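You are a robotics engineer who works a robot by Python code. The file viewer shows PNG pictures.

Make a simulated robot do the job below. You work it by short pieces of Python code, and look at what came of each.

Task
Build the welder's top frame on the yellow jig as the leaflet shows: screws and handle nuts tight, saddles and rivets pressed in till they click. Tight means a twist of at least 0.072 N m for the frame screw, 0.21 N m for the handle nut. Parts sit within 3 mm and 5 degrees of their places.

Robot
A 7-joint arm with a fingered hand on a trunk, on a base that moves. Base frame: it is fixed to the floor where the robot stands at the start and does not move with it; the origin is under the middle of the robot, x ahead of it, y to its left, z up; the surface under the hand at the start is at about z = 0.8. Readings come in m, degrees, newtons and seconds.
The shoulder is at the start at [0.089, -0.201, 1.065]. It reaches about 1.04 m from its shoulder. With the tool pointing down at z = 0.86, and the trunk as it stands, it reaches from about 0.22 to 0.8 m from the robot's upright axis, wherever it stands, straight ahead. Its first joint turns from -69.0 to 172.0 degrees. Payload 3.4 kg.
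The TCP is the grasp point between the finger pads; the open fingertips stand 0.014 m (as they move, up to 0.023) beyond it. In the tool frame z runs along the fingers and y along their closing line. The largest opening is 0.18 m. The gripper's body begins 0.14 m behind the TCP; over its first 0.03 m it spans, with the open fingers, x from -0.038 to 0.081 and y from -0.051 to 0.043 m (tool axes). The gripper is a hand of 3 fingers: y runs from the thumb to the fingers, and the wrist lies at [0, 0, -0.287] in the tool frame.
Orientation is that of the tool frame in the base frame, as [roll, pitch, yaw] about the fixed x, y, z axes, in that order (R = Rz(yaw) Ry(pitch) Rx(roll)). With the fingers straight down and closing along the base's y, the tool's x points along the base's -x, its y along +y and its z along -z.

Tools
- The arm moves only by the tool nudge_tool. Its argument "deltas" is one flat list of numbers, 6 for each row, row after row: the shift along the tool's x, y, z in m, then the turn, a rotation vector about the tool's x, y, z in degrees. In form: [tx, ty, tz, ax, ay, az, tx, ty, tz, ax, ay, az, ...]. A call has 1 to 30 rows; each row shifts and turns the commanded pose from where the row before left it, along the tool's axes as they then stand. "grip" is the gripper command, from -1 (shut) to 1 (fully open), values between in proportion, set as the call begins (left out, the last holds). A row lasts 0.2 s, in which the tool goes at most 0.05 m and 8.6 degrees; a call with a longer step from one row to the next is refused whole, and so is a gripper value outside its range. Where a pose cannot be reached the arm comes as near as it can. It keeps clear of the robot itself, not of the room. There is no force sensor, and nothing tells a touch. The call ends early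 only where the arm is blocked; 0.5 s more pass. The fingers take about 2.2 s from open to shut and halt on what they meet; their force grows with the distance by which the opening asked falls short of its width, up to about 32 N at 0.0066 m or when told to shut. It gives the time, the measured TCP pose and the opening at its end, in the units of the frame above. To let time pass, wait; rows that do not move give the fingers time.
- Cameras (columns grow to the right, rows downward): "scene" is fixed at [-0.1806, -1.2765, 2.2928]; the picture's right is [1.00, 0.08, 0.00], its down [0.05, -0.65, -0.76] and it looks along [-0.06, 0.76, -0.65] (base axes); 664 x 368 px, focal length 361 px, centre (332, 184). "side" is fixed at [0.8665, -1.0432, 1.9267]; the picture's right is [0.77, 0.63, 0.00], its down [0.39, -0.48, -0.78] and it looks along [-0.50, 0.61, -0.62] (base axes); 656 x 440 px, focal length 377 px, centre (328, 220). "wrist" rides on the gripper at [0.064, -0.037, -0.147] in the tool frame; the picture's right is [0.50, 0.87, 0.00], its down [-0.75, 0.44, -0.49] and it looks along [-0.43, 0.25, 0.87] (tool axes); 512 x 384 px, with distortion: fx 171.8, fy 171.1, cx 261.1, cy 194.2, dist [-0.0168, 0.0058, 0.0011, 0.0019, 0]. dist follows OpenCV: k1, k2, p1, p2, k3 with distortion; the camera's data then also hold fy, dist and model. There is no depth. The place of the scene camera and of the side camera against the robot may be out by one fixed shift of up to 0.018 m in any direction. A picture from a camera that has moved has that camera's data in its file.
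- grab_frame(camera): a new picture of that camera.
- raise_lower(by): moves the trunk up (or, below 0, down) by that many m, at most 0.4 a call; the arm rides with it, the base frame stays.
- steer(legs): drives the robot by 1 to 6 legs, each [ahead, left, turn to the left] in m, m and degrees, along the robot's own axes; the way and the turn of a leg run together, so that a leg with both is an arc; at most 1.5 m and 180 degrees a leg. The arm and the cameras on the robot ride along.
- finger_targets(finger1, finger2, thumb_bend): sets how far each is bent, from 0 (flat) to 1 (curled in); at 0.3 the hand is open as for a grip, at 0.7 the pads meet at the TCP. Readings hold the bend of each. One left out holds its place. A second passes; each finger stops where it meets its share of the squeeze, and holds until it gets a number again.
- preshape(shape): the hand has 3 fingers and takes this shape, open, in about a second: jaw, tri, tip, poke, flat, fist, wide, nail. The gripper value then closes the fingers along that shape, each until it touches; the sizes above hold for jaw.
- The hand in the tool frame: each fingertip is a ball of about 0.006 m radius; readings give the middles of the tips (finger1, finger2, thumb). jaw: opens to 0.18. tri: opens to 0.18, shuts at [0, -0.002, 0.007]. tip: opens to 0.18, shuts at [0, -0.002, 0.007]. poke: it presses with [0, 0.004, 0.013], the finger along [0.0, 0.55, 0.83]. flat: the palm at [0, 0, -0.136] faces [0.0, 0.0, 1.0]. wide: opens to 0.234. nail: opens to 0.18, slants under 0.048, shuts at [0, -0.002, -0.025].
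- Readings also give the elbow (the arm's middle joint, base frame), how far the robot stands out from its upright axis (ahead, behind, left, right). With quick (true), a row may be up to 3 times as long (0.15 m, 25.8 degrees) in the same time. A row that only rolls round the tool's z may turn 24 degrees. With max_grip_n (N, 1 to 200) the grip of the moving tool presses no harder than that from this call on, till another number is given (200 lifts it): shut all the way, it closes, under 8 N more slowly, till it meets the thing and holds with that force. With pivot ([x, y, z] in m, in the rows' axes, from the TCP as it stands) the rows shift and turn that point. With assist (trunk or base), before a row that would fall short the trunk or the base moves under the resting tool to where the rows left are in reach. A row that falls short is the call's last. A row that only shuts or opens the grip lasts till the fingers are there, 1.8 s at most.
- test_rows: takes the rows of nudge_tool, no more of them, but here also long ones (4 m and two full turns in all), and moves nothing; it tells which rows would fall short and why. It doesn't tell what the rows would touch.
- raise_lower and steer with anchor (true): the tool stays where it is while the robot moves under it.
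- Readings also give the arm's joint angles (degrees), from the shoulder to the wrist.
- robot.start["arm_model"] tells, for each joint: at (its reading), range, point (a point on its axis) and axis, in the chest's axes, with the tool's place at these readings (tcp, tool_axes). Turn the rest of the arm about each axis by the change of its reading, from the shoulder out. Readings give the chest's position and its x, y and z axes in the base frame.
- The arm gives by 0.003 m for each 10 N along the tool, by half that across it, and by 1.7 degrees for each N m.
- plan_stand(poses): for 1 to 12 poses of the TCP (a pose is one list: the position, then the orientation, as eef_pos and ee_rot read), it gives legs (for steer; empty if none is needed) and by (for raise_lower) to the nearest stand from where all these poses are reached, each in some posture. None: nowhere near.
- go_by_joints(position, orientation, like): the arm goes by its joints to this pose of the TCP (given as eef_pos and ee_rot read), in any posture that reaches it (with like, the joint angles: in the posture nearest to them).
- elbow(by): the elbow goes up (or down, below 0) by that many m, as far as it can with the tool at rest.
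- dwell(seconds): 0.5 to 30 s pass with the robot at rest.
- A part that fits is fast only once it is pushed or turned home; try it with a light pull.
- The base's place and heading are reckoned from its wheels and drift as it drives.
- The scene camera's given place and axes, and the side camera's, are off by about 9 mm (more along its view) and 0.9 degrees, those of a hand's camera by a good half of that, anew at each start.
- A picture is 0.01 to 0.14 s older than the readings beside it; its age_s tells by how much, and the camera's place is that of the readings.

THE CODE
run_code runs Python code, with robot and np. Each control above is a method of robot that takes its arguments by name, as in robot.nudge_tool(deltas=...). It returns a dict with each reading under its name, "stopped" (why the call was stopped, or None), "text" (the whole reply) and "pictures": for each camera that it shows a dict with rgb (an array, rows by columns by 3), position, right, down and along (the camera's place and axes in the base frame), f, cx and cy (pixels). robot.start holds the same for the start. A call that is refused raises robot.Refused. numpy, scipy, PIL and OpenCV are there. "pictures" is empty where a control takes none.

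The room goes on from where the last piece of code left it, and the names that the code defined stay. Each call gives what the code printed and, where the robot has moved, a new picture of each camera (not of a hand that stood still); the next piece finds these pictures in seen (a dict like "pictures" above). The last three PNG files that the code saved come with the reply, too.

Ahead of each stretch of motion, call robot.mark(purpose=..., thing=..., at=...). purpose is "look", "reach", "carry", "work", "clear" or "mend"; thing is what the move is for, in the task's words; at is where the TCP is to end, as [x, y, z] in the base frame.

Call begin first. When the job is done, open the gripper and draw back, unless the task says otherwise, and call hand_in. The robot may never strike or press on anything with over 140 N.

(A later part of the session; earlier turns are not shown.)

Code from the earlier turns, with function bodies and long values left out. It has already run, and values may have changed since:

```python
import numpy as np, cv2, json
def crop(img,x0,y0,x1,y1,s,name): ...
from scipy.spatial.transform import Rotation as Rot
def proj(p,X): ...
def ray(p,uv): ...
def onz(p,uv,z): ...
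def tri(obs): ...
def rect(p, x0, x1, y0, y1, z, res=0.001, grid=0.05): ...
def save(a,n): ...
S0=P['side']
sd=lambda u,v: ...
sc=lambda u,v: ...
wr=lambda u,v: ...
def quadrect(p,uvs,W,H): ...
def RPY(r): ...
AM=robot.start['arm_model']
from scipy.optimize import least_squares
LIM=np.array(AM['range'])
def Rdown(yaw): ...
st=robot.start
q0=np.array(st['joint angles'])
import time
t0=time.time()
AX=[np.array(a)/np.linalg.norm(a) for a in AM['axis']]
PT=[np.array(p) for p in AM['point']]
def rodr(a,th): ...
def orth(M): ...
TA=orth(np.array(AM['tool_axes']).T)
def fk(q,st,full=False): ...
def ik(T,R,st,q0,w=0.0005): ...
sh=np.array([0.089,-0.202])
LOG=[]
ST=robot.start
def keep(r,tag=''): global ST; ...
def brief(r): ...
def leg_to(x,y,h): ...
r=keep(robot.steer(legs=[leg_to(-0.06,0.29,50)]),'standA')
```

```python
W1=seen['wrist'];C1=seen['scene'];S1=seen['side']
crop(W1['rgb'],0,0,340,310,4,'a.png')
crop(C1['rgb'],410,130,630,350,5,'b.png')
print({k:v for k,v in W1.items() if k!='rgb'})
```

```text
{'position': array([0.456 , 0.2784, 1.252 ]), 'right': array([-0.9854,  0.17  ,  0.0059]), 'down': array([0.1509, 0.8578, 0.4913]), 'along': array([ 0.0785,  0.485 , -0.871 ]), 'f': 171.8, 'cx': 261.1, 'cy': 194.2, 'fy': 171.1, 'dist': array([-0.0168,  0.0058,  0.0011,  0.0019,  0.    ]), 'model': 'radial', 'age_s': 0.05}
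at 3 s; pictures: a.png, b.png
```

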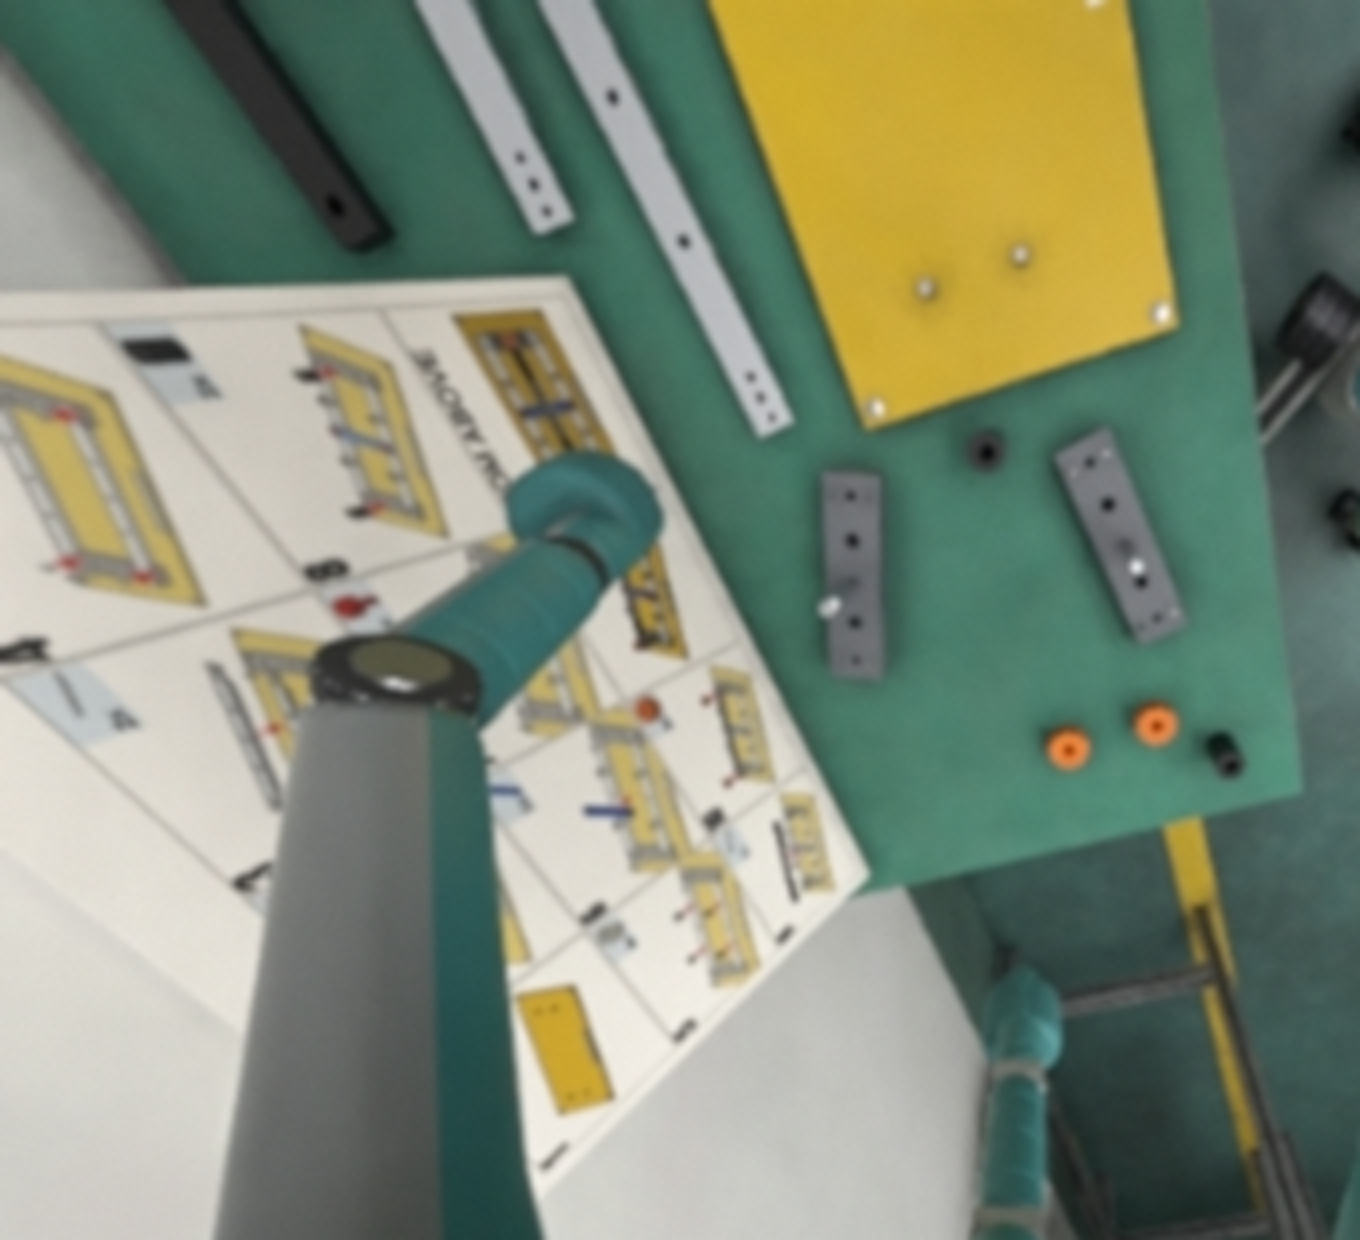

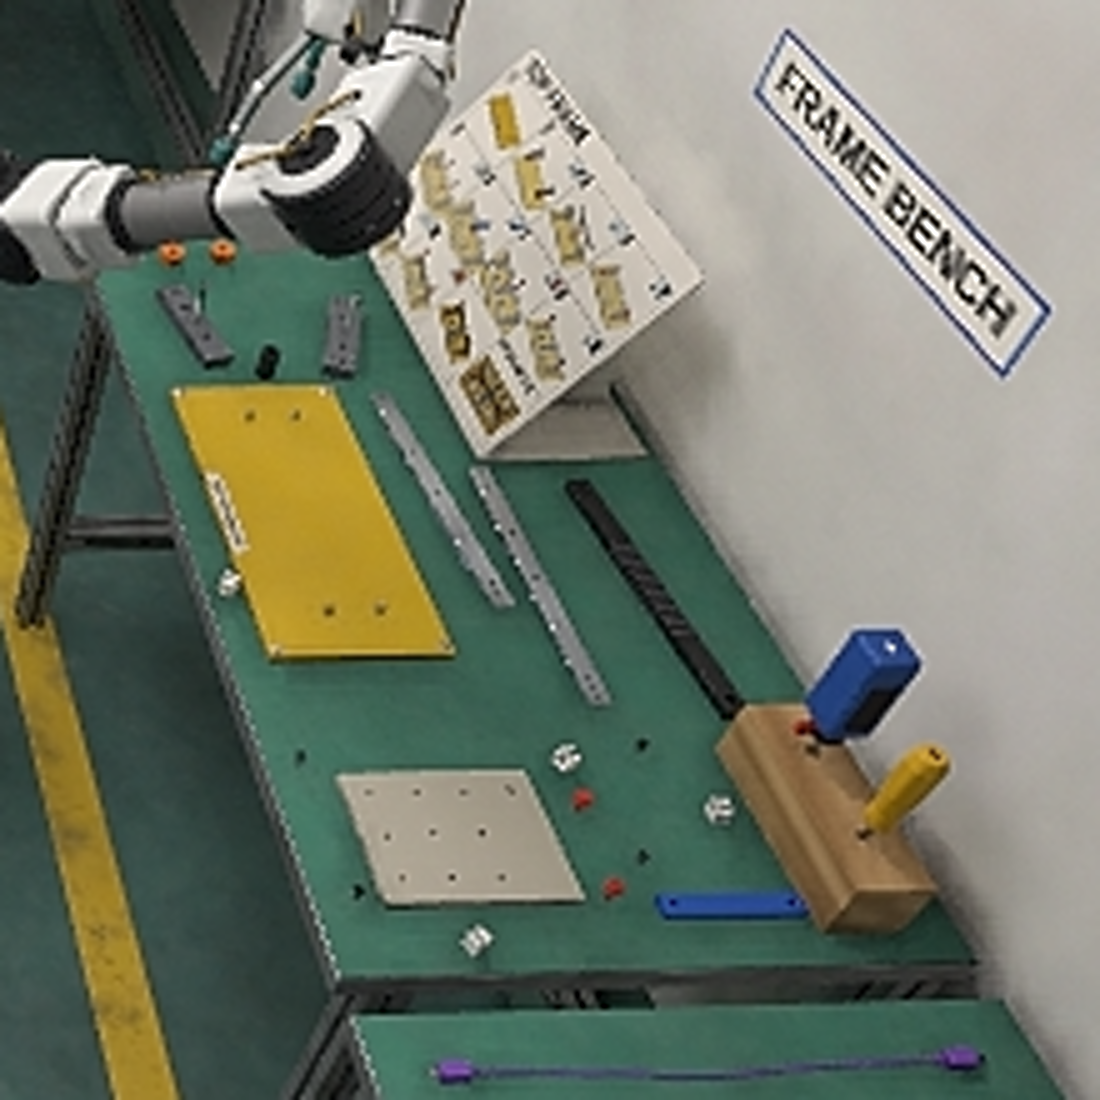

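```python
w4=lambda u,v:((u+.5)/4-.5,(v+.5)/4-.5)
BR=onz(W1,w4(570,277),0.8);BL=onz(W1,w4(868,877),0.8);print(BR,BL,np.linalg.norm(BR-BL))
print(tri([(W1,w4(570,277)),(S0,sd(598,412)),(C1,sc(481,458))]))
from scipy.spatial.transform import Slerp
def pose(r=None):
    r=r or ST
    return np.array(r['eef_pos'],float),RPY(r['ee_rot']).as_matrix()
CMD=pose()
def mkrows(wps,start=None,v=0.045,w=8.0):
    """wps: list of (T,R[,v[,w]]); straight segments"""
    T0,R0=start or CMD; rows=[]
    for wp in wps:
        T1,R1=np.array(wp[0],float),wp[1]
        vv=wp[2] if len(wp)>2 else v; ww=wp[3] if len(wp)>3 else w
        rv=Rot.from_matrix(R0.T@R1).as_rotvec()
        n=max(1,int(np.ceil(max(np.linalg.norm(T1-T0)/vv,np.degrees(np.linalg.norm(rv))/ww)-1e-9)))
        R=R0
        for i in range(n):
            rows.append(np.r_[R.T@(T1-T0)/n,np.degrees(rv)/n]); R=R@Rot.from_rotvec(rv/n).as_matrix()
        T0,R0=T1,R1
    return rows,(T0,R0)
def flat(rows): return [float(round(x,6)) for r in rows for x in r]
def test(wps,**k):
    rows,_=mkrows(wps,**k); print(len(rows),'rows:',robot.test_rows(deltas=flat(rows))['text'])
def go(wps,tag='',v=0.045,w=8.0,pad=0,quiet=False,**k):
    global CMD
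    rows,end=mkrows(wps,v=v,w=w); rows+= [np.zeros(6)]*pad
    while rows:
        r=keep(robot.nudge_tool(deltas=flat(rows[:30]),**k),tag); rows=rows[30:]; k.pop('grip',None)
        if r['stopped']: 
            print('STOPPED',r['stopped']); CMD=pose(); brief(r); return r
    CMD=end
    T,R=pose()
    if not quiet:
        brief(r); print('  err mm',np.round((T-CMD[0])*1000,1),'deg',np.round(np.degrees(Rot.from_matrix(R@CMD[1].T).as_rotvec()),2))
    return r
ex=(BR-BL)/np.linalg.norm(BR-BL)   # leaflet right
fw=np.array([-ex[1],ex[0],0]); print(fw)
tilt=np.radians(31); up=fw*np.sin(tilt)+np.array([0,0,np.cos(tilt)]); nin=fw*np.cos(tilt)-np.array([0,0,np.sin(tilt)])
CAMT=np.array([0.064,-0.037,-0.147])
def lookR(zdir,camside):
    z=zdir/np.linalg.norm(zdir); c=camside-z*(camside@z); c/=np.linalg.norm(c); s=np.cross(z,c)
    a=np.radians(30); x=np.cos(a)*c+np.sin(a)*s; return np.array([x,np.cross(z,x),z]).T
RL=lookR(nin,-up)
mid=(BR+BL)/2
camA=mid+up*0.17-nin*0.21; TA_=camA-RL@CAMT
print(TA_,Rot.from_matrix(RL).as_euler('xyz',degrees=True),ik(TA_,RL,ST,ST['joint angles']))
test([(TA_,RL)])
```

```text
[0.69678696 0.17855388 0.8       ] [0.6567972  0.59685796 0.8       ] 0.4202112333803787
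(array([0.68769101, 0.18874042, 0.81856124]), [array([1.1, 3.6]), array([-2.1, -1.7]), array([1.8, 1.2])])
[0.99546143 0.09516585 0.        ]
[0.74809234 0.39456534 1.04153247] [140.23481262  47.93016109 137.1961282 ] (array([ 19.5182165 , 147.        , -24.44987157, 106.3709668 ,
       -72.39758382,  28.45449369, 172.        ]), np.float64(0.053188655331927015))
12 rows: every row is in reach
fingertips at the last pose, as now bent (base frame): [[0.72, 0.476, 0.999], [0.801, 0.401, 1.123], [0.735, 0.311, 0.999]]
at 3 s; pictures: scene, wrist, side
```

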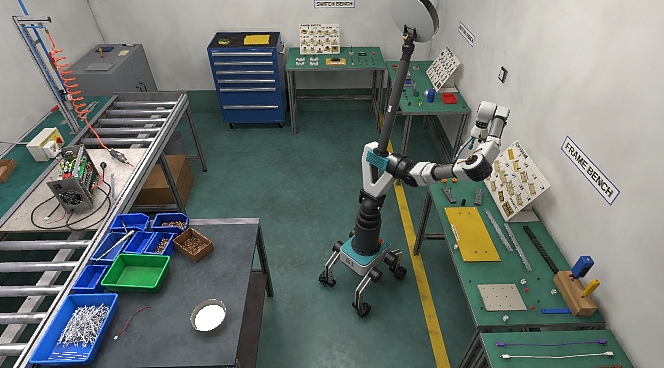

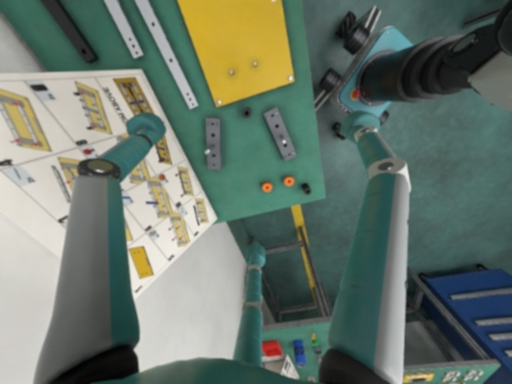

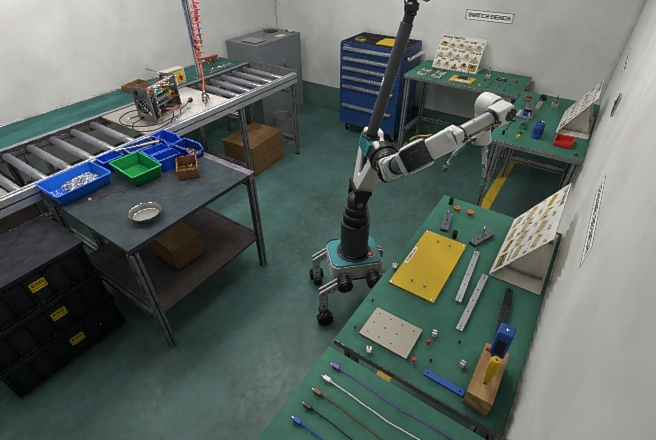

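```python
def simpath(wps,st=None,show=True):
    st=st or ST
    rows,_=mkrows(wps,v=0.03,w=6); T,R=CMD; q=np.array(st['joint angles'],float); out=[]
    for r_ in rows:
        T=T+R@r_[:3]; R=R@Rot.from_rotvec(np.radians(r_[3:])).as_matrix()
        q,e=ik(T,R,st,q); out.append((q,e))
    if show:
        for q,e in out[::max(1,len(out)//6)]+[out[-1]]: print(np.round(q).astype(int),round(e,4))
    return out
print('TR',tri([(S0,sd(853,280)),(C1,sc(705,280))]))
for ang,yw in [(59,0),(45,0),(45,-20)]:
    f2=RPY([0,0,yw]).as_matrix()@fw
    zd=f2*np.sin(np.radians(ang))-np.array([0,0,np.cos(np.radians(ang))])
    RL=lookR(zd,-fw+np.array([0,0,-1.])); camA=mid+up*0.17-nin*0.21; TL_=camA-RL@CAMT
    print(ang,yw,TL_,'tcp clear',-(TL_-mid)@nin); simpath([(TL_,RL)])
```

```text
TR (array([0.8476518 , 0.23711169, 1.05061919]), [array([ 1.1, -1.6]), array([-0.3,  1.2])])
59 0 [0.74809234 0.39456534 1.04153247] tcp clear 0.06300000000000004
[ 30 125   7 105 -51 100 110] 0.0
[ 35 123   3 106 -57  94 118] 0.0
[ 39 122  -1 108 -64  88 126] 0.0
[ 41 121  -4 111 -71  81 135] 0.0
[ 42 121  -7 113 -79  75 147] 0.0
[ 40 121  -8 115 -88  69 161] 0.0
[  39  103    2  117 -109   85  172] 0.0
[  48   72    9  121 -139  108  164] 0.0
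[  47   71    7  121 -145  107  168] 0.0
45 0 [0.74026792 0.39381733 1.00220505] tcp clear 0.04948230070029084
[ 30 125   7 104 -51 100 111] 0.0
[ 32 124   3 105 -56  94 118] 0.0
[ 35 123  -1 107 -62  88 127] 0.0
[ 36 122  -4 108 -68  81 137] 0.0
[ 35 122  -6 109 -75  75 148] 0.0
[ 31 123  -7 110 -82  69 161] 0.0
[ 19 146 -19 111 -72  40 172] 0.0
[ 13 147 -22 104 -66  34 172] 0.0262
[ 13 147 -22 104 -66  34 172] 0.0262
45 -20 [0.73896855 0.35743675 1.00064454] tcp clear 0.052754968695630115
[ 29 126   7 105 -51 100 111] 0.0
[ 32 125   3 106 -57  95 119] 0.0
[ 33 125   0 107 -62  90 127] 0.0
[ 33 126  -3 109 -68  84 137] 0.0
[ 31 128  -4 110 -74  78 149] 0.0
[ 27 129  -5 110 -80  74 162] 0.0
[ 18 147 -15 110 -74  53 172] 0.0014
[ 12 147 -17 103 -70  51 172] 0.0294
[  9 147 -18  99 -67  49 172] 0.0428
at 3 s; pictures: none, as the robot has not moved
```

```python
RL=lookR(nin,ex)
def leafpose(a,b,d): return (BR-ex*a+up*b-nin*d-RL@CAMT,RL)
wp=leafpose(0.075,0.135,0.2); print(wp[0]); simpath([wp,leafpose(0.35,0.135,0.2)]); 
rows,_=mkrows([wp]); t=robot.test_rows(deltas=flat(rows)); print(t['text'])
if 'every row' in t['text']:
    robot.mark(purpose='look',thing='leaflet',at=[float(x) for x in wp[0]])
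    r=go([wp],'leaf1',grip=-0.3); print(r['fingertips'],r['bend'])
    L1=r['pictures']['wrist']
    def leafrect(p,res=0.0004,a0=-0.01,a1=0.44,b0=-0.01,b1=0.30):
        a=np.arange(a1,a0,-res); b=np.arange(b1,b0,-res)
        X=BR[None,None]-ex*a[None,:,None]+up*b[:,None,None]
        uv=proj(p,X).astype(np.float32); return cv2.remap(p['rgb'],uv[...,0],uv[...,1],cv2.INTER_LANCZOS4)
    save(leafrect(L1),'a.png')
```

```text
[0.7065832  0.32909502 0.9429778 ]
[ 29 125   8 106 -54 100 106] 0.0
[ 34 121   2 115 -73  92 106] 0.0
[ 41 118  -9 124 -94  82 108] 0.0
[  43  116  -23  131 -121   72  117] 0.0
[  38   97  -13  131 -136   87  113] 0.0
[  56   68  -20  128 -152  108   97] 0.0
[  66   54  -30  122 -163  114   93] 0.0
[  76   49  -41  115 -164  114   97] 0.0
every row is in reach
fingertips at the last pose, as now bent (base frame): [[0.673, 0.279, 0.871], [0.702, 0.426, 0.942], [0.758, 0.287, 1.013]]
t 5.9 stop None pos [0.7052, 0.3284, 0.9467] rot [-124.6, 25.4, -101.2] w 0.0623 q [43.9, 114.9, -27.2, 133.5, -131.5, 71.5, 121.1] base [-0.0563, 0.2967, 50.2]
  err mm [-1.4 -0.7  3.7] deg [-0.   -0.14 -0.17]
[[0.034, 0.0191, 0.0073], [-0.0328, 0.0189, 0.0069], [-0.0002, -0.0365, 0.0072]] [0.56, 0.56, 0.56]
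Traceback (most recent call last):
  File "code11", line 9, in <module>
    L1=r['pictures']['wrist']
       ~~~~~~~~~~~~~^^^^^^^^^
KeyError: 'wrist'
at 6 s; pictures: scene, wrist, side
```

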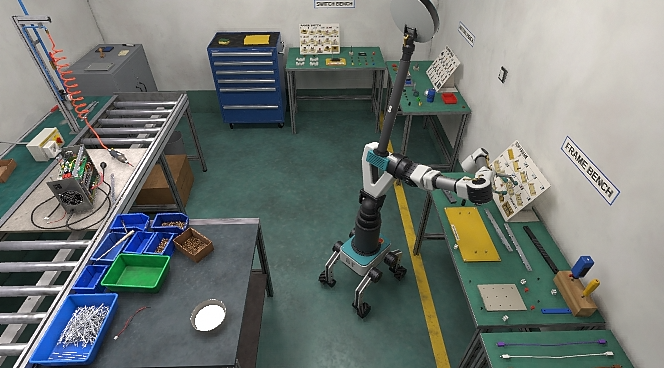

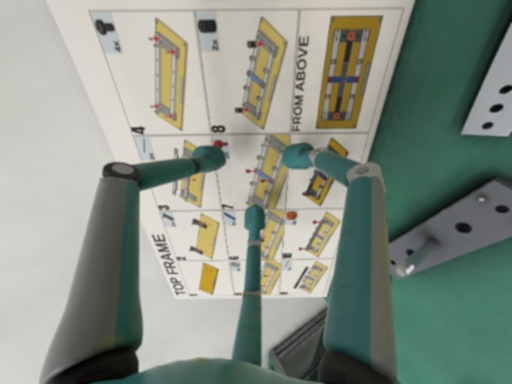

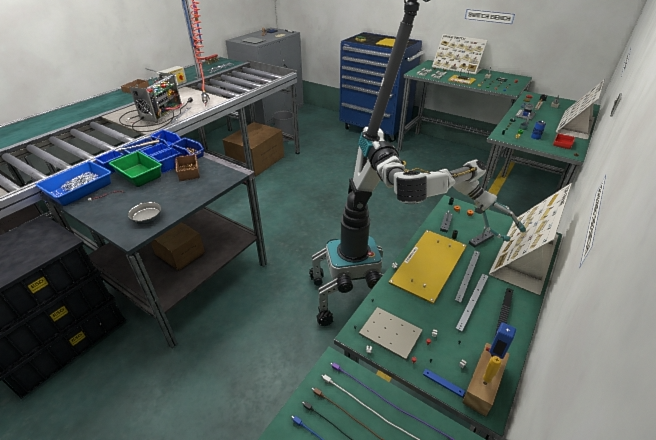

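```python
L1=seen['wrist']
def leafrect(p,res=0.0004,a0=-0.01,a1=0.44,b0=-0.01,b1=0.30):
    a=np.arange(a1,a0,-res); b=np.arange(b1,b0,-res)
    X=BR[None,None]-ex*a[None,:,None]+up*b[:,None,None]
    uv=proj(p,X).astype(np.float32); return cv2.remap(p['rgb'],uv[...,0],uv[...,1],cv2.INTER_LANCZOS4)
save(leafrect(L1),'a.png')
def sharp(a,s=6,k=1.0):
    b=cv2.GaussianBlur(a.astype(np.float32),(0,0),s); return np.clip(a+(a-b)*k,0,255).astype(np.uint8)
save(sharp(leafrect(L1,0.0001,0.0,0.125,0.0,0.095),10),'b.png')
save(sharp(leafrect(L1,0.00012,0.0,0.125,0.095,0.27),9),'c.png')
print(ST['text'])
```

```text
time: 5.9
eef_pos: [0.7052, 0.3284, 0.9467]
ee_rot: [-124.6, 25.4, -101.2]
gripper_width: 0.0623
shape: jaw
bend: [0.56, 0.56, 0.56]
fingertips: [[0.034, 0.0191, 0.0073], [-0.0328, 0.0189, 0.0069], [-0.0002, -0.0365, 0.0072]]
joint angles: [43.9, 114.9, -27.2, 133.5, -131.5, 71.5, 121.1]
elbow: [0.393, -0.0284, 1.2086]
joints allow a turn about the tool's z of: [60.0, -320.0]
trunk travel left (down, up): [-0.175, 0.367]
robot x, y, heading: [-0.0563, 0.2967, 50.2]
stands out: [0.55, 0.286, 0.264, 0.647]
chest position: [-0.006, 0.349, 1.0693]
chest axes: [[0.6206, 0.7488, -0.2326], [-0.7691, 0.6392, 0.0059], [0.1531, 0.1753, 0.9726]]
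at 6 s; pictures: a.png, b.png, c.png
```

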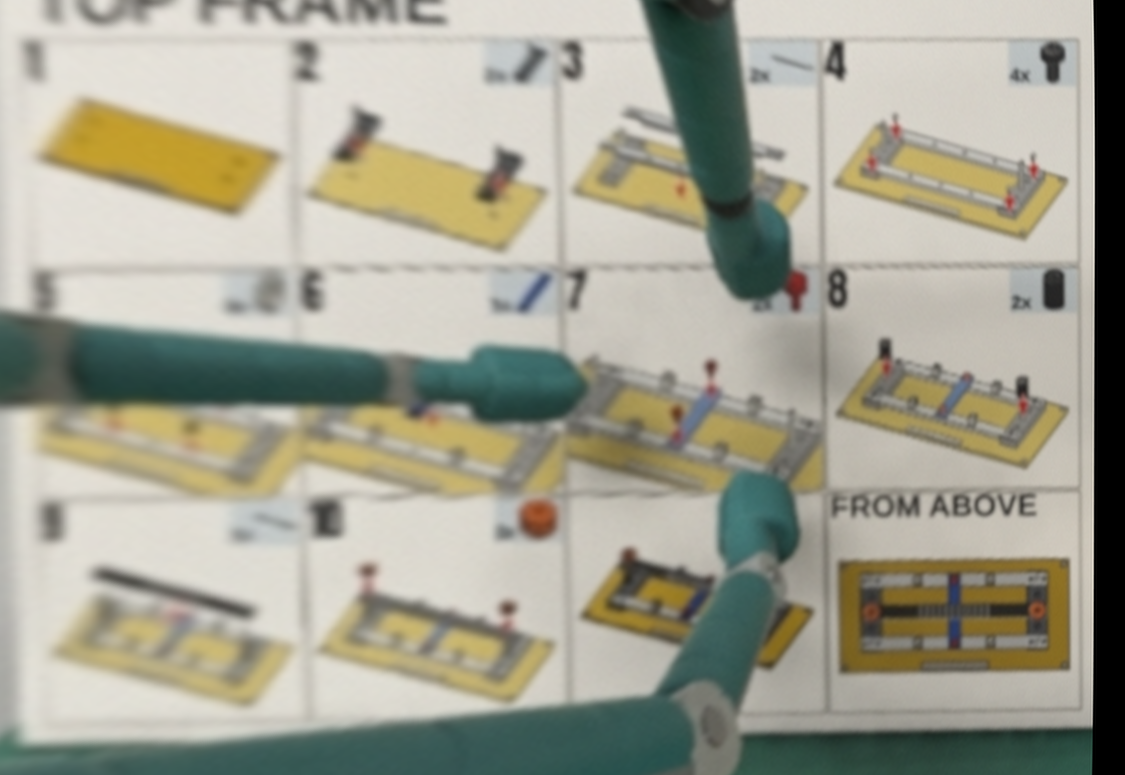

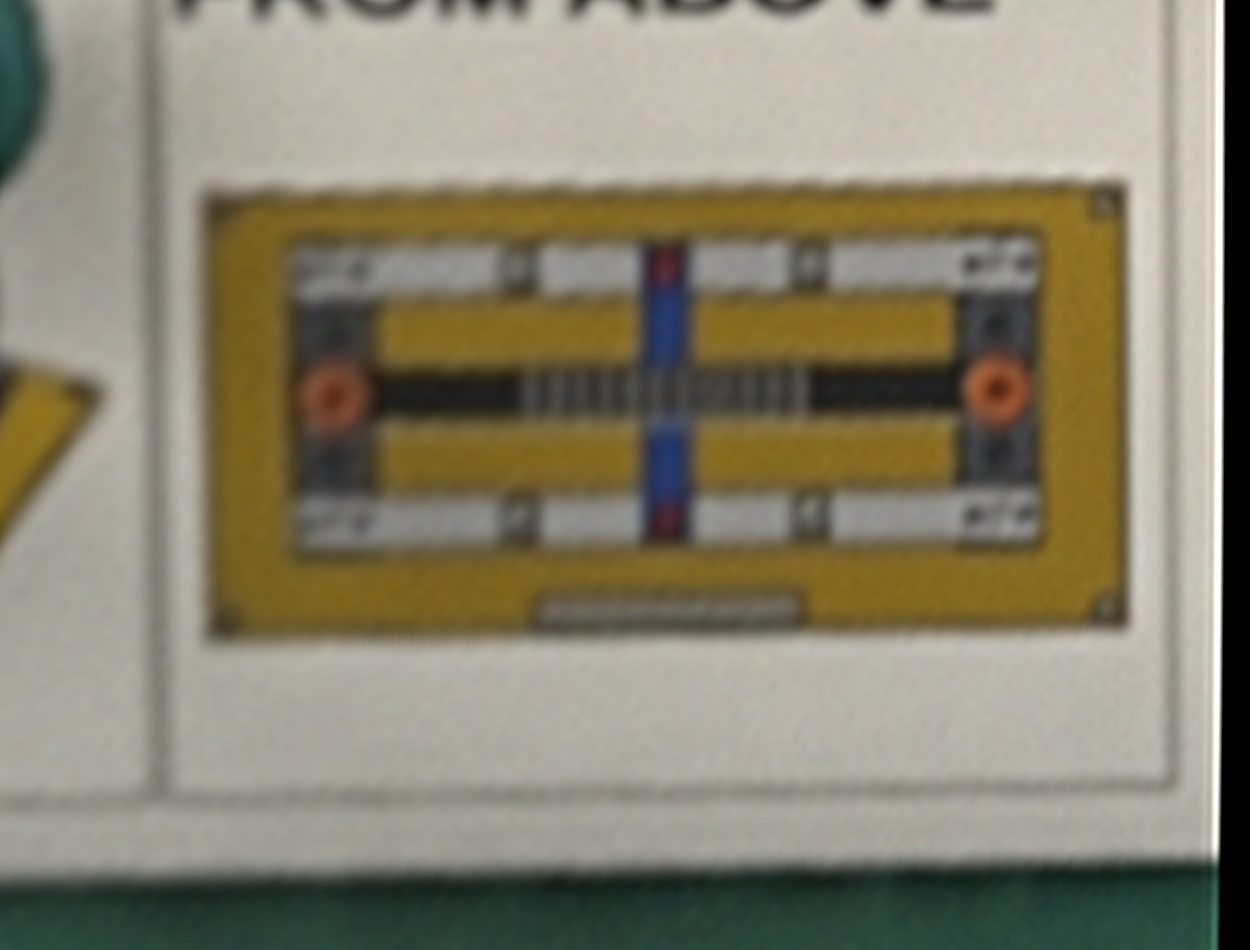

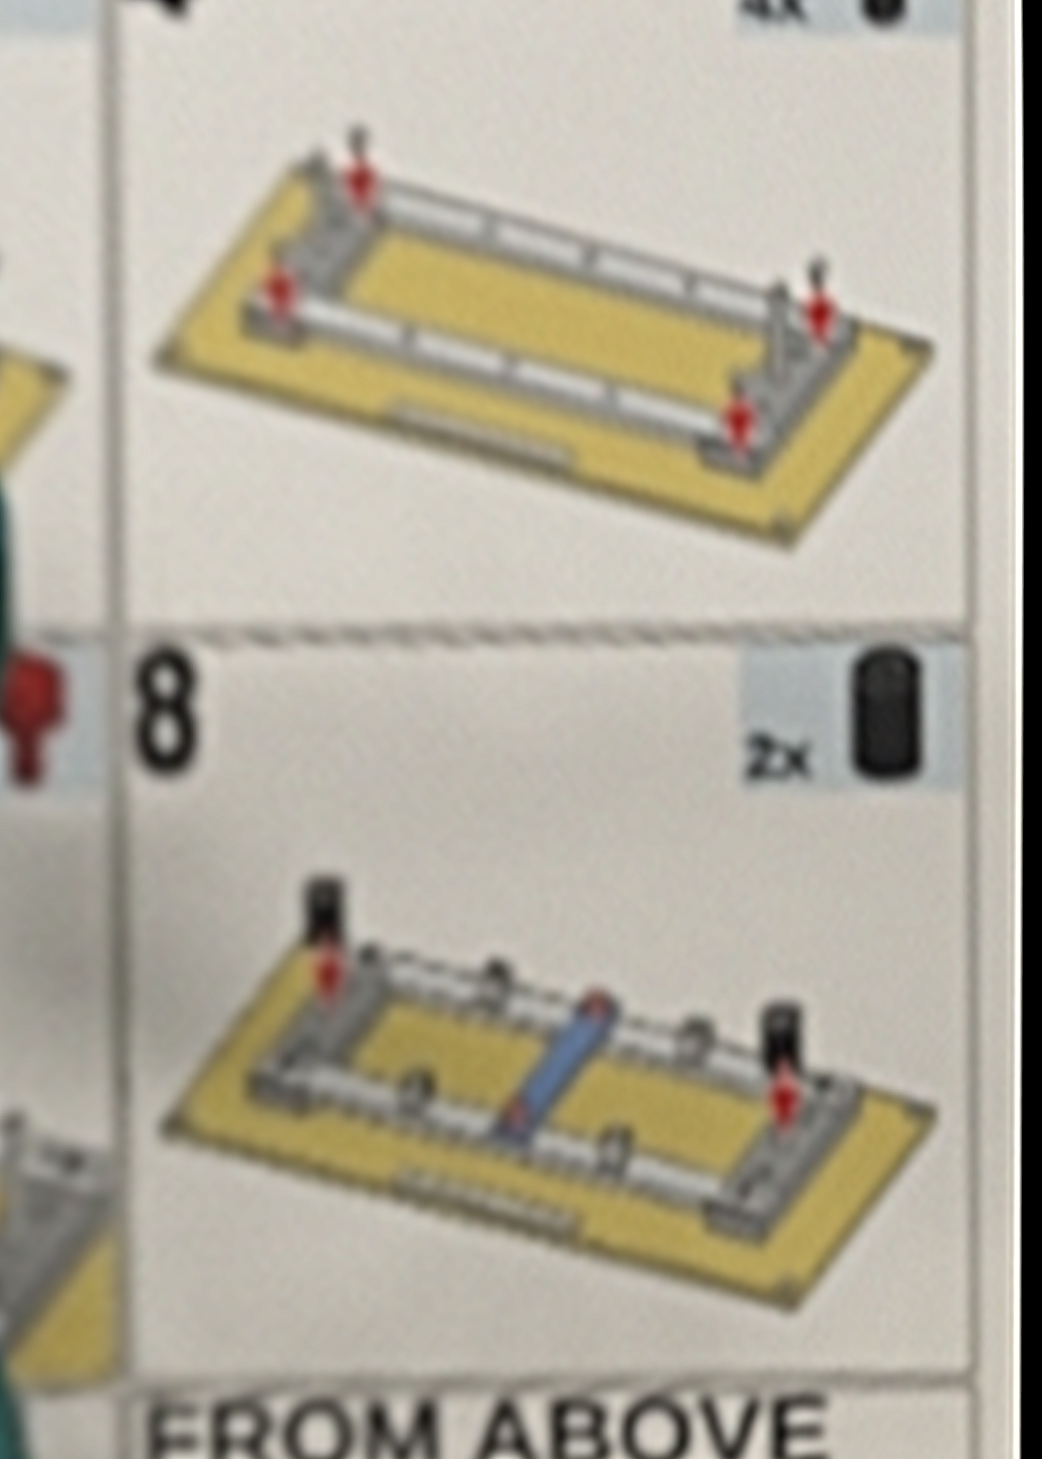

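```python
def avg(cam='wrist',n=8):
    fs=[robot.grab_frame(camera=cam) for i in range(n)]
    ps=[f['pictures'][cam] for f in fs]; p=dict(ps[-1])
    A=np.array([q['rgb'] for q in ps],np.float32); p['f32']=A.mean(0); p['rgb']=np.clip(p['f32']+.5,0,255).astype(np.uint8); p['sd']=A.std(0).mean(); p['st']=fs[-1]
    return p
L1=avg(n=24); print(L1['sd'],L1['st'].get('time'),L1['st'].keys())
def deconv(a,s=1.0,k=0.004):
    a=np.asarray(a,np.float32); a=cv2.copyMakeBorder(a,16,16,16,16,cv2.BORDER_REFLECT); H,W=a.shape[:2]
    fy=np.fft.fftfreq(H)[:,None]; fx=np.fft.fftfreq(W)[None]
    G=np.exp(-2*np.pi**2*s*s*(fx**2+fy**2)); F=(G*(1+k)/(G*G+k))[...,None]
    return np.real(np.fft.ifft2(np.fft.fft2(a,axes=(0,1))*F,axes=(0,1)))[16:-16,16:-16].astype(np.float32)
def dc(p,s=0.9,k=0.004):
    q=dict(p); q['rgb']=np.clip(deconv(p.get('f32',p['rgb']),s,k),0,255).astype(np.uint8); return q
D=dc(L1)
save(leafrect(D,0.00008,0.005,0.11,0.015,0.08),'a.png')
save(leafrect(D,0.00008,0.10,0.22,0.09,0.18),'b.png')
save(leafrect(D,0.00008,0.005,0.11,0.10,0.17),'c.png')
```

```text
4.808216 None dict_keys(['stopped', 'text', 'taken', 'pictures'])
at 6 s; pictures: a.png, b.png, c.png
```

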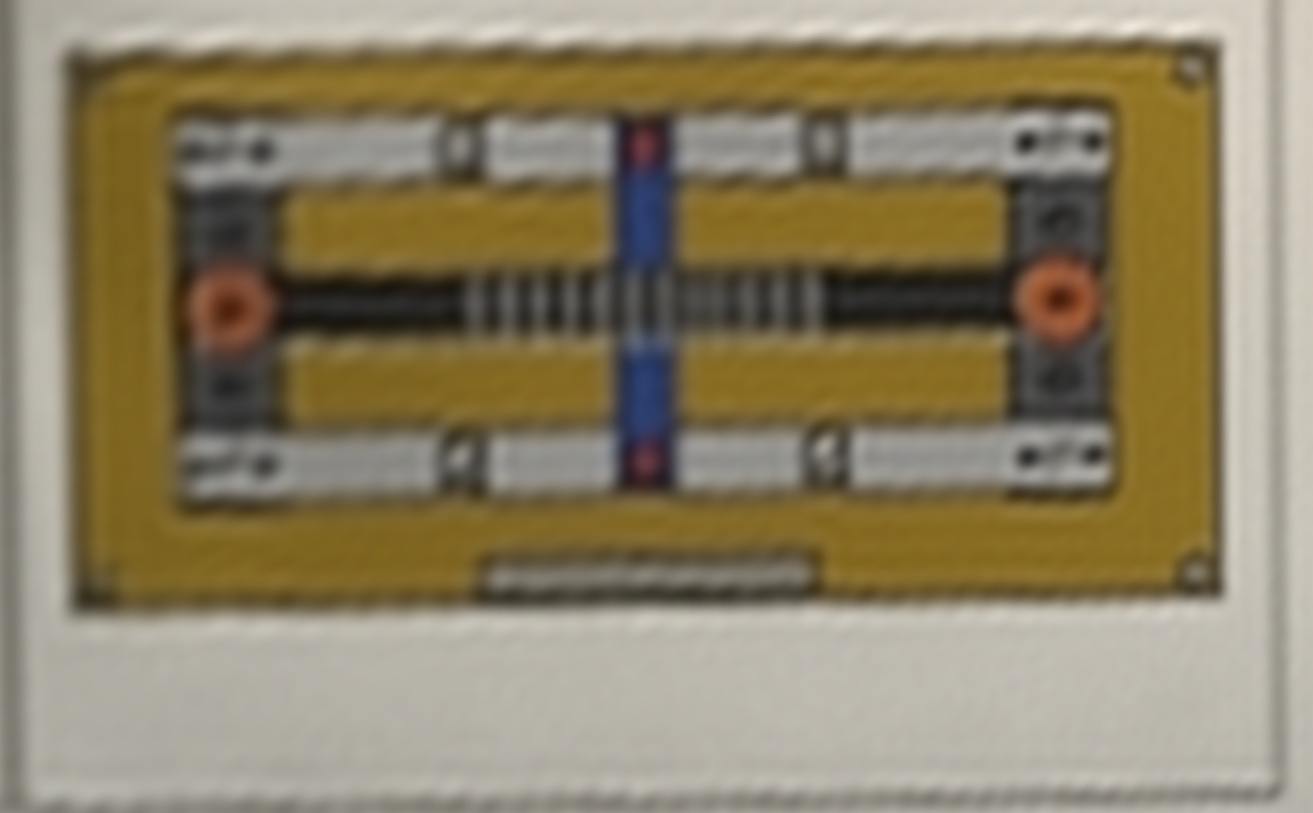

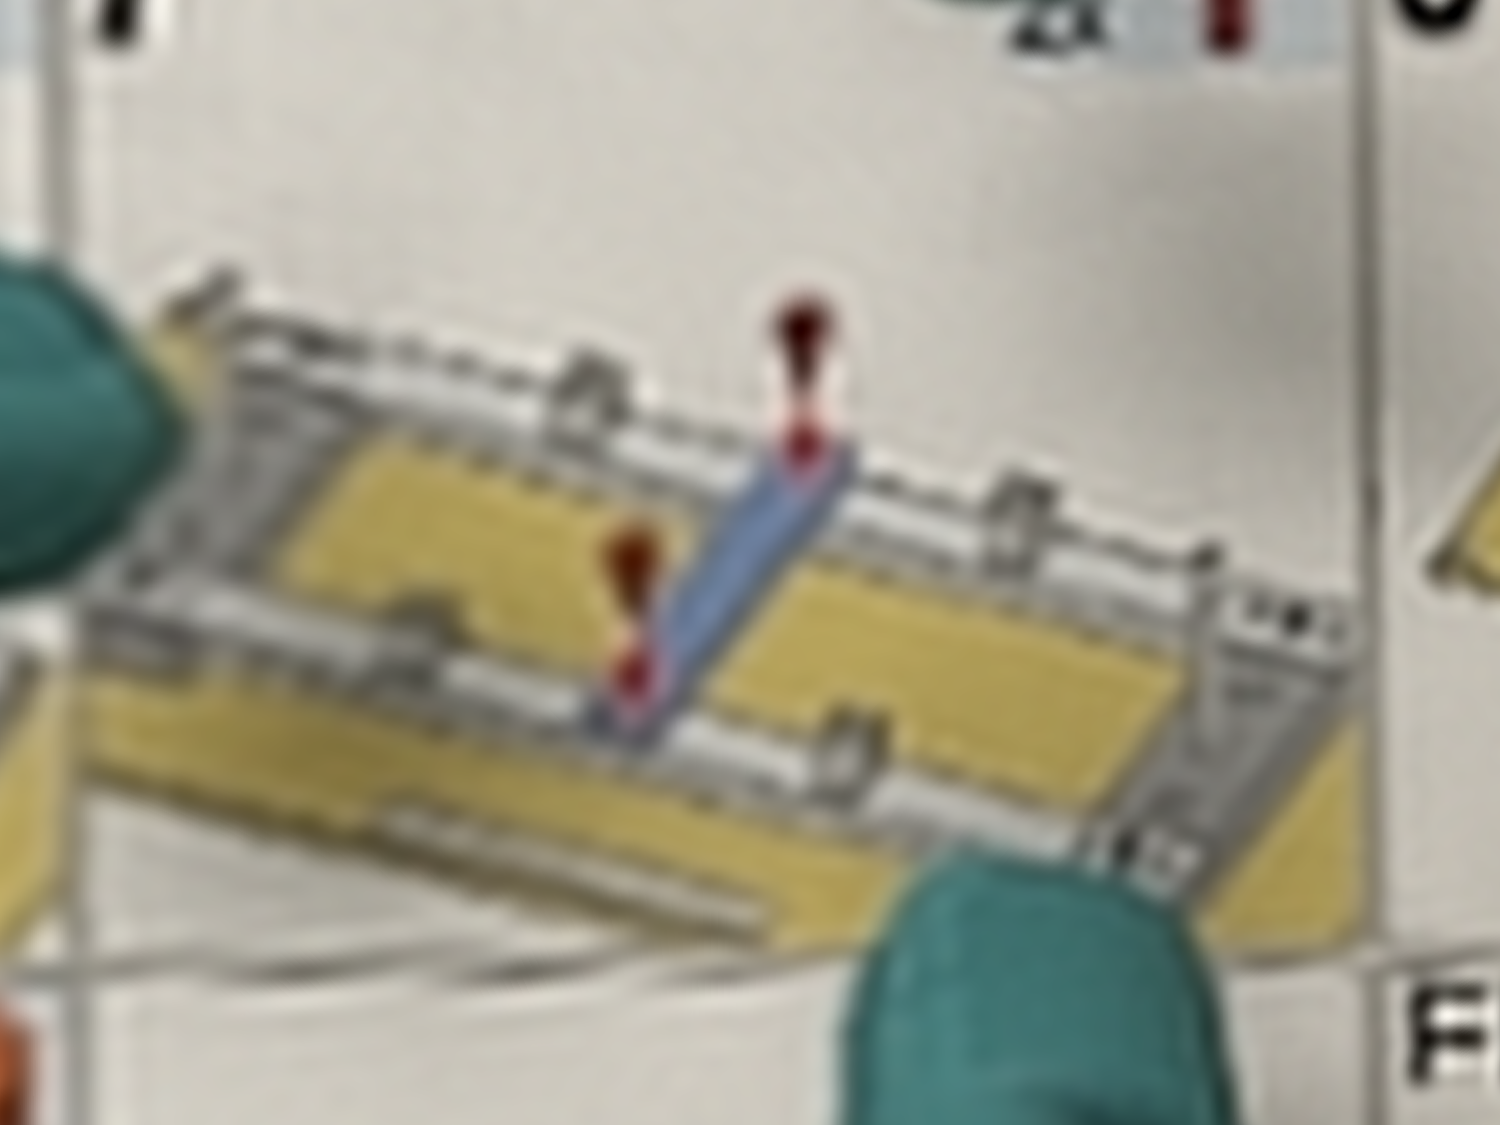

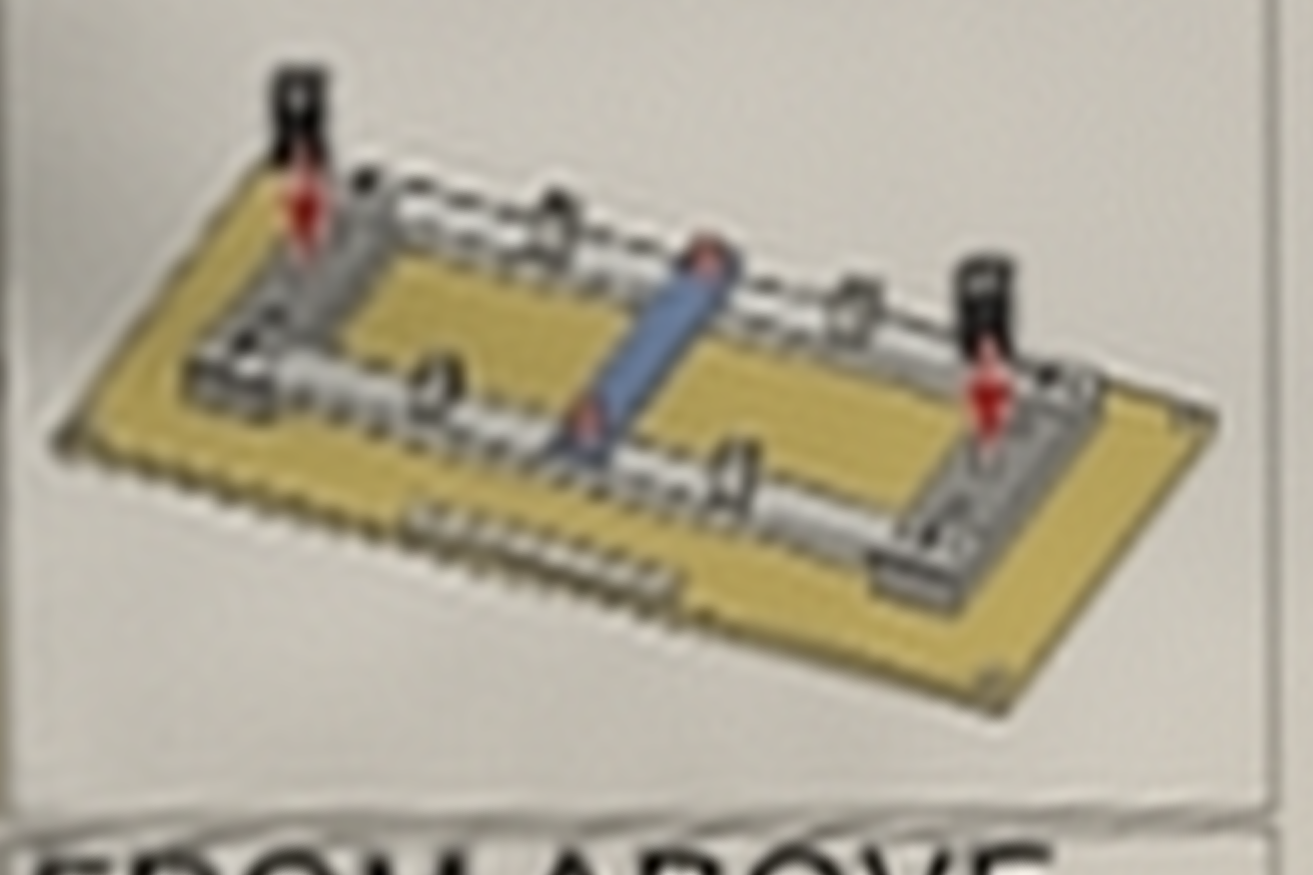

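```python
save(leafrect(D,0.00018,0.21,0.44,0.09,0.28),'a.png')
save(leafrect(D,0.00018,0.1,0.44,0.0,0.1),'b.png')
crop(D['rgb'],380,0,512,300,5,'c.png')
```

```text
at 6 s; pictures: a.png, b.png, c.png
```

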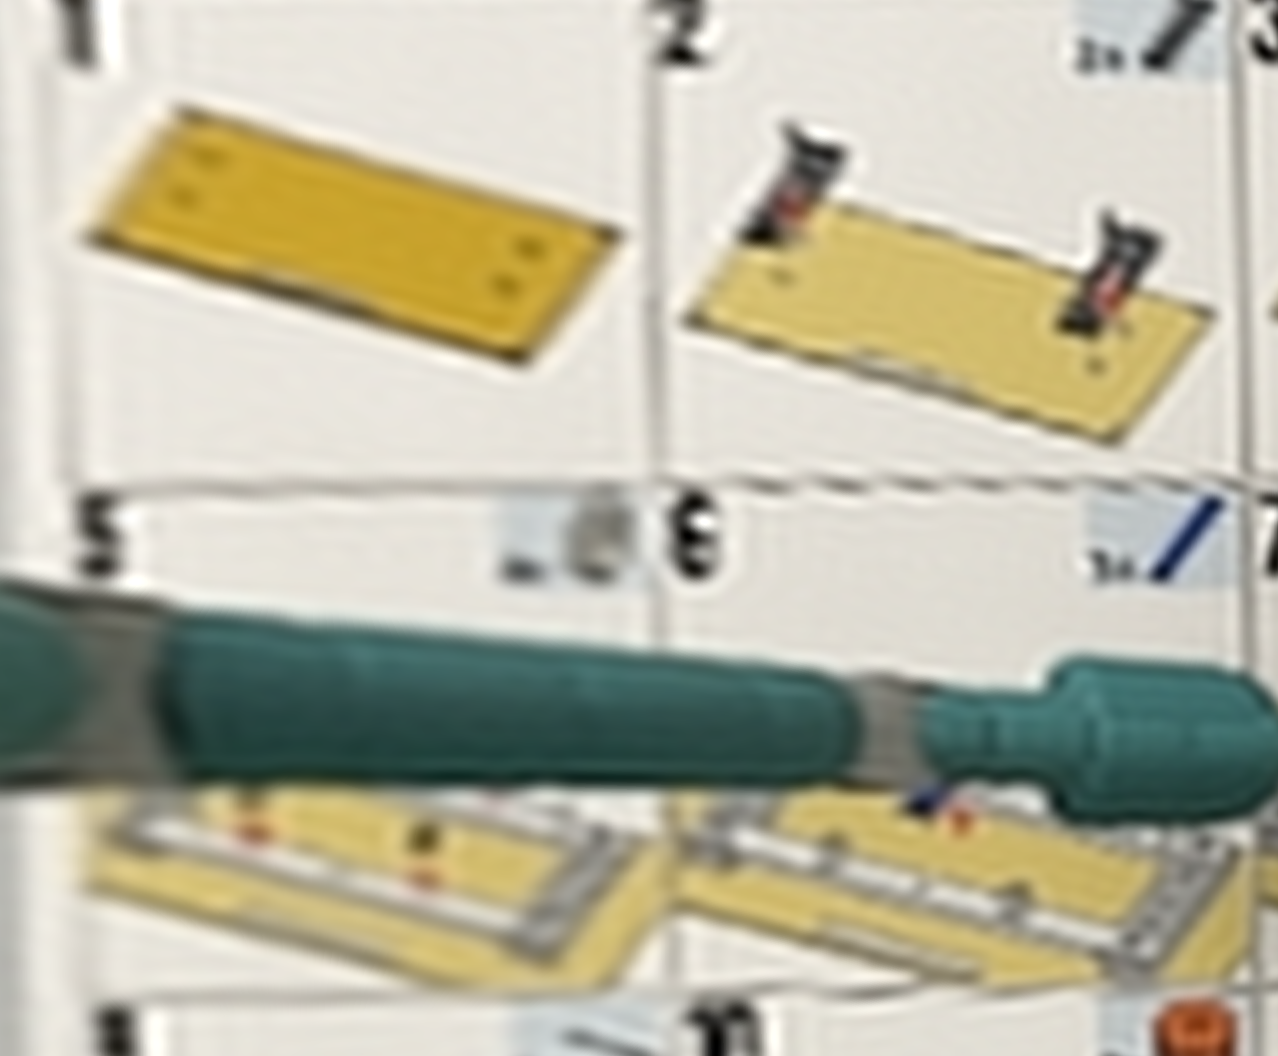

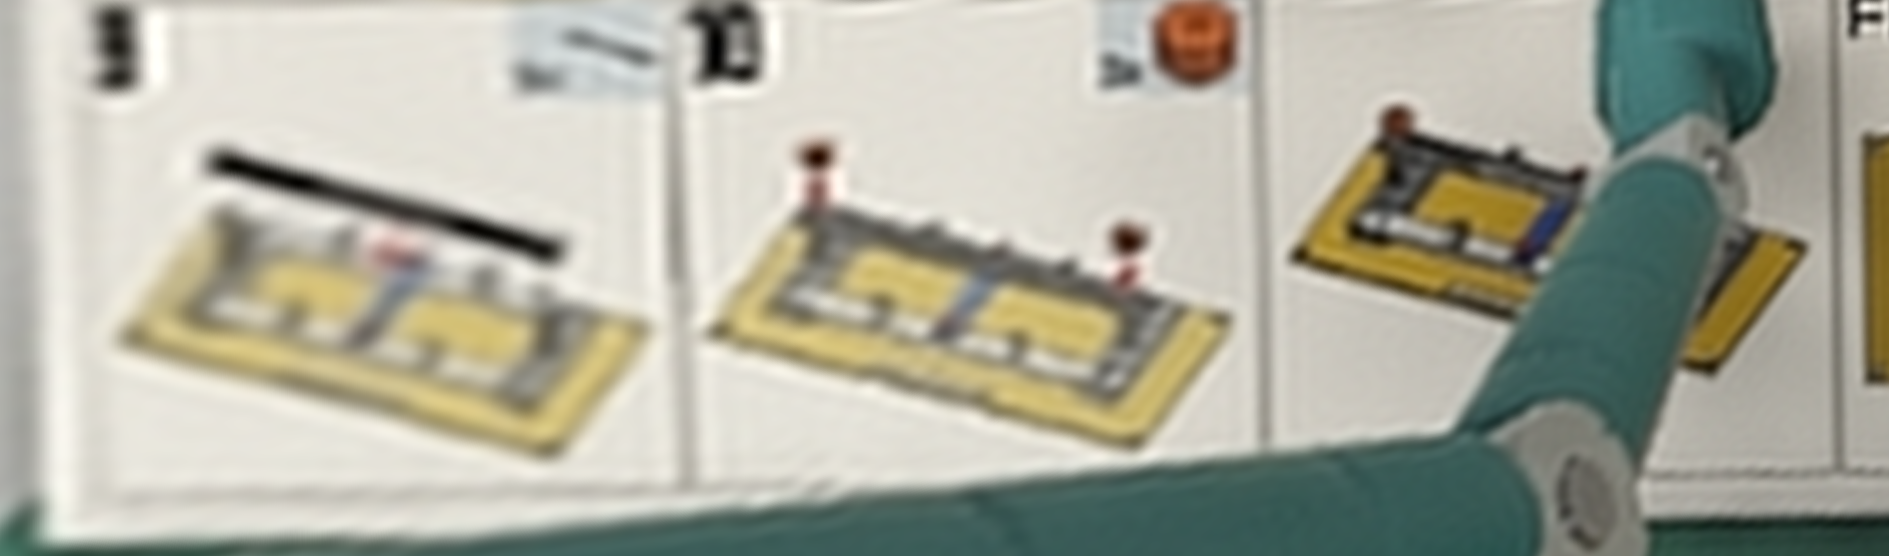

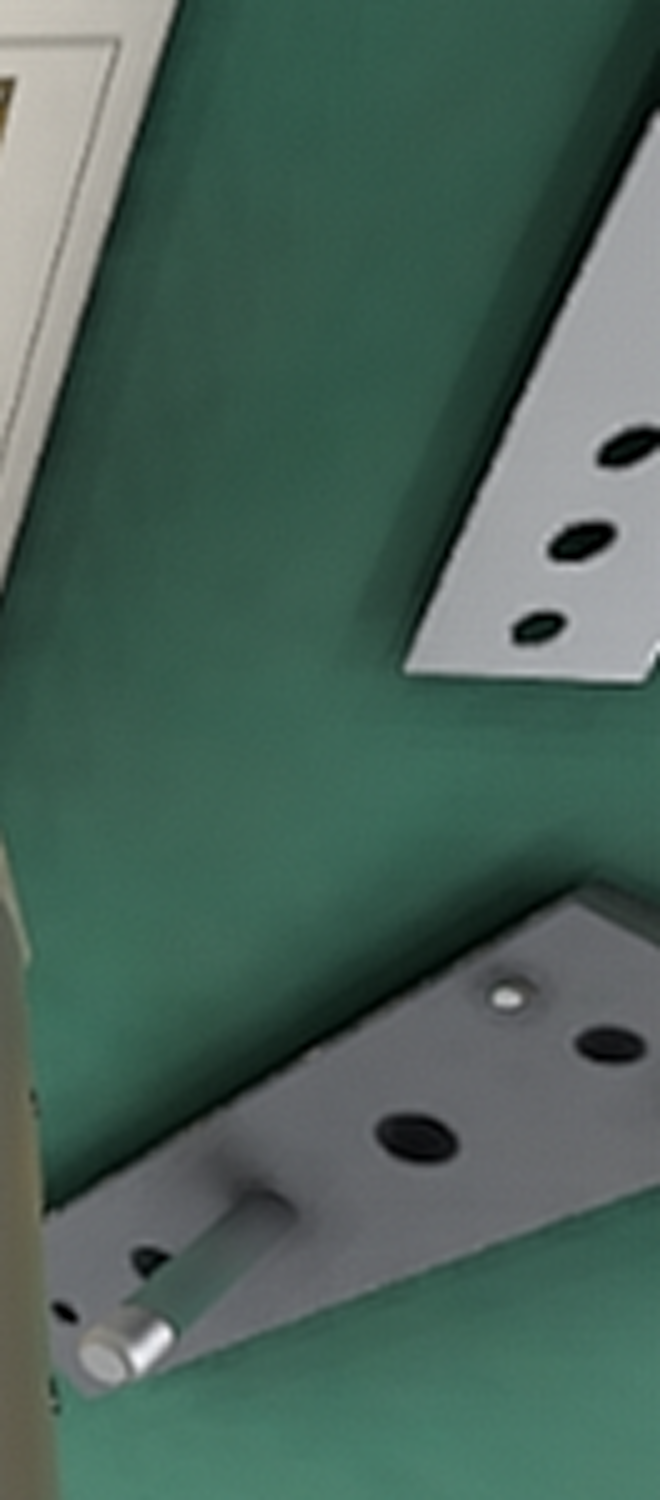

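```python
W1['pose']=pose(LOG[0][1]); L1['pose']=pose(LOG[1][1])
for p in (W1,L1):
    T,R=p['pose']; print(R.T@(p['position']-T), R.T@p['right'],R.T@p['down'],R.T@p['along'])
def blob(p,uv,rad=3.0,sign=-1,it=4,ch=None):
    im=p.get('f32',p['rgb']).astype(np.float32); g=im.mean(2) if ch is None else im@np.array(ch,np.float32)
    u,v=uv; s=6
    for k in range(it):
        n=int(rad*1.6*s); a=(np.arange(-n,n+1)/s).astype(np.float32); U,V=np.meshgrid(a,a); rr=np.hypot(U,V)
        pt=cv2.remap(g,U+np.float32(u),V+np.float32(v),cv2.INTER_CUBIC)
        ring=(rr>rad)&(rr<rad*1.3); bg=np.median(pt[ring]); d=(pt-bg)*sign; d[rr>rad]=0
        wgt=np.clip(d-0.35*d.max(),0,None); u+=(wgt*U).sum()/wgt.sum(); v+=(wgt*V).sum()/wgt.sum()
    return np.array([u,v])
A1=[blob(W1,w4(*x),2.6) for x in [(851,495),(852,541),(855,622),(856,660)]]
B1=[blob(W1,w4(*x),2.6) for x in [(1091,462),(1108,503),(1141,581),(1157,617)]]
for n,L in (('A',A1),('B',B1)):
    X=np.array([onz(W1,u,0.814) for u in L]); print(n,np.round(X,4),X.mean(0),np.degrees(np.arctan2(*(X[-1]-X[0])[1::-1])),np.linalg.norm(X[-1]-X[0]),np.linalg.norm(X[2]-X[1]))
c5=lambda u,v:(380+(u+.5)/5-.5,(v+.5)/5-.5)
print(tri([(W1,A1[0]),(L1,blob(L1,c5(610,1044),10))]),tri([(W1,A1[1]),(L1,blob(L1,c5(417,1138),11))]))
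print('stud',tri([(W1,w4(827,606)),(L1,c5(105,1362))]))
for a,b in [((771,416),(538,628)),((761,397),(582,541))]:
    print('rail',tri([(W1,blob(W1,w4(*a),2.4)),(L1,blob(L1,c5(*b),8))]))
print('pins',onz(W1,w4(925,288),0.815),onz(W1,w4(1020,254),0.815))
```

```text
[ 0.06334449 -0.03784143 -0.14538979] [ 4.98653421e-01  8.66771305e-01 -4.91317235e-04] [-0.75552237  0.43440606 -0.49035157] [-0.42482159  0.24484446  0.87155382]
[ 0.06388284 -0.03587885 -0.14684227] [ 0.50151026  0.86509253 -0.00169724] [-0.75310788  0.43560347 -0.49296189] [-0.4257683   0.24840867  0.87009523]
A [[0.5774 0.3107 0.814 ]
 [0.5841 0.3358 0.814 ]
 [0.598  0.3854 0.814 ]
 [0.6051 0.4102 0.814 ]] [0.59115614 0.36050606 0.814     ] 74.44576304869105 0.10329007863026056 0.051487394467356194
B [[0.4344 0.3173 0.814 ]
 [0.4271 0.3422 0.814 ]
 [0.4122 0.3917 0.814 ]
 [0.4044 0.4165 0.814 ]] [0.41950866 0.36691742 0.814     ] 106.87325659646213 0.10366780234406509 0.0517118225676506
(array([0.57706279, 0.31156877, 0.81950485]), [array([-0.3,  0.7]), array([ 4. , -0.7])]) (array([0.5838205 , 0.33626801, 0.82053687]), [array([-0.5,  0.7]), array([ 3.7, -0.2])])
stud (array([0.58966912, 0.35821207, 0.88673992]), [array([-1.2,  1. ]), array([5.9, 1.3])])
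rail (array([0.61519075, 0.26327872, 0.79787499]), [array([-0.1,  0.6]), array([ 2.7, -1.5])])
rail (array([0.61765619, 0.25183892, 0.79781441]), [array([-0. ,  0.4]), array([ 1.8, -1.2])])
pins [0.50773784 0.21912708 0.815     ] [0.45610248 0.21349007 0.815     ]
at 6 s; pictures: none, as the robot has not moved
```

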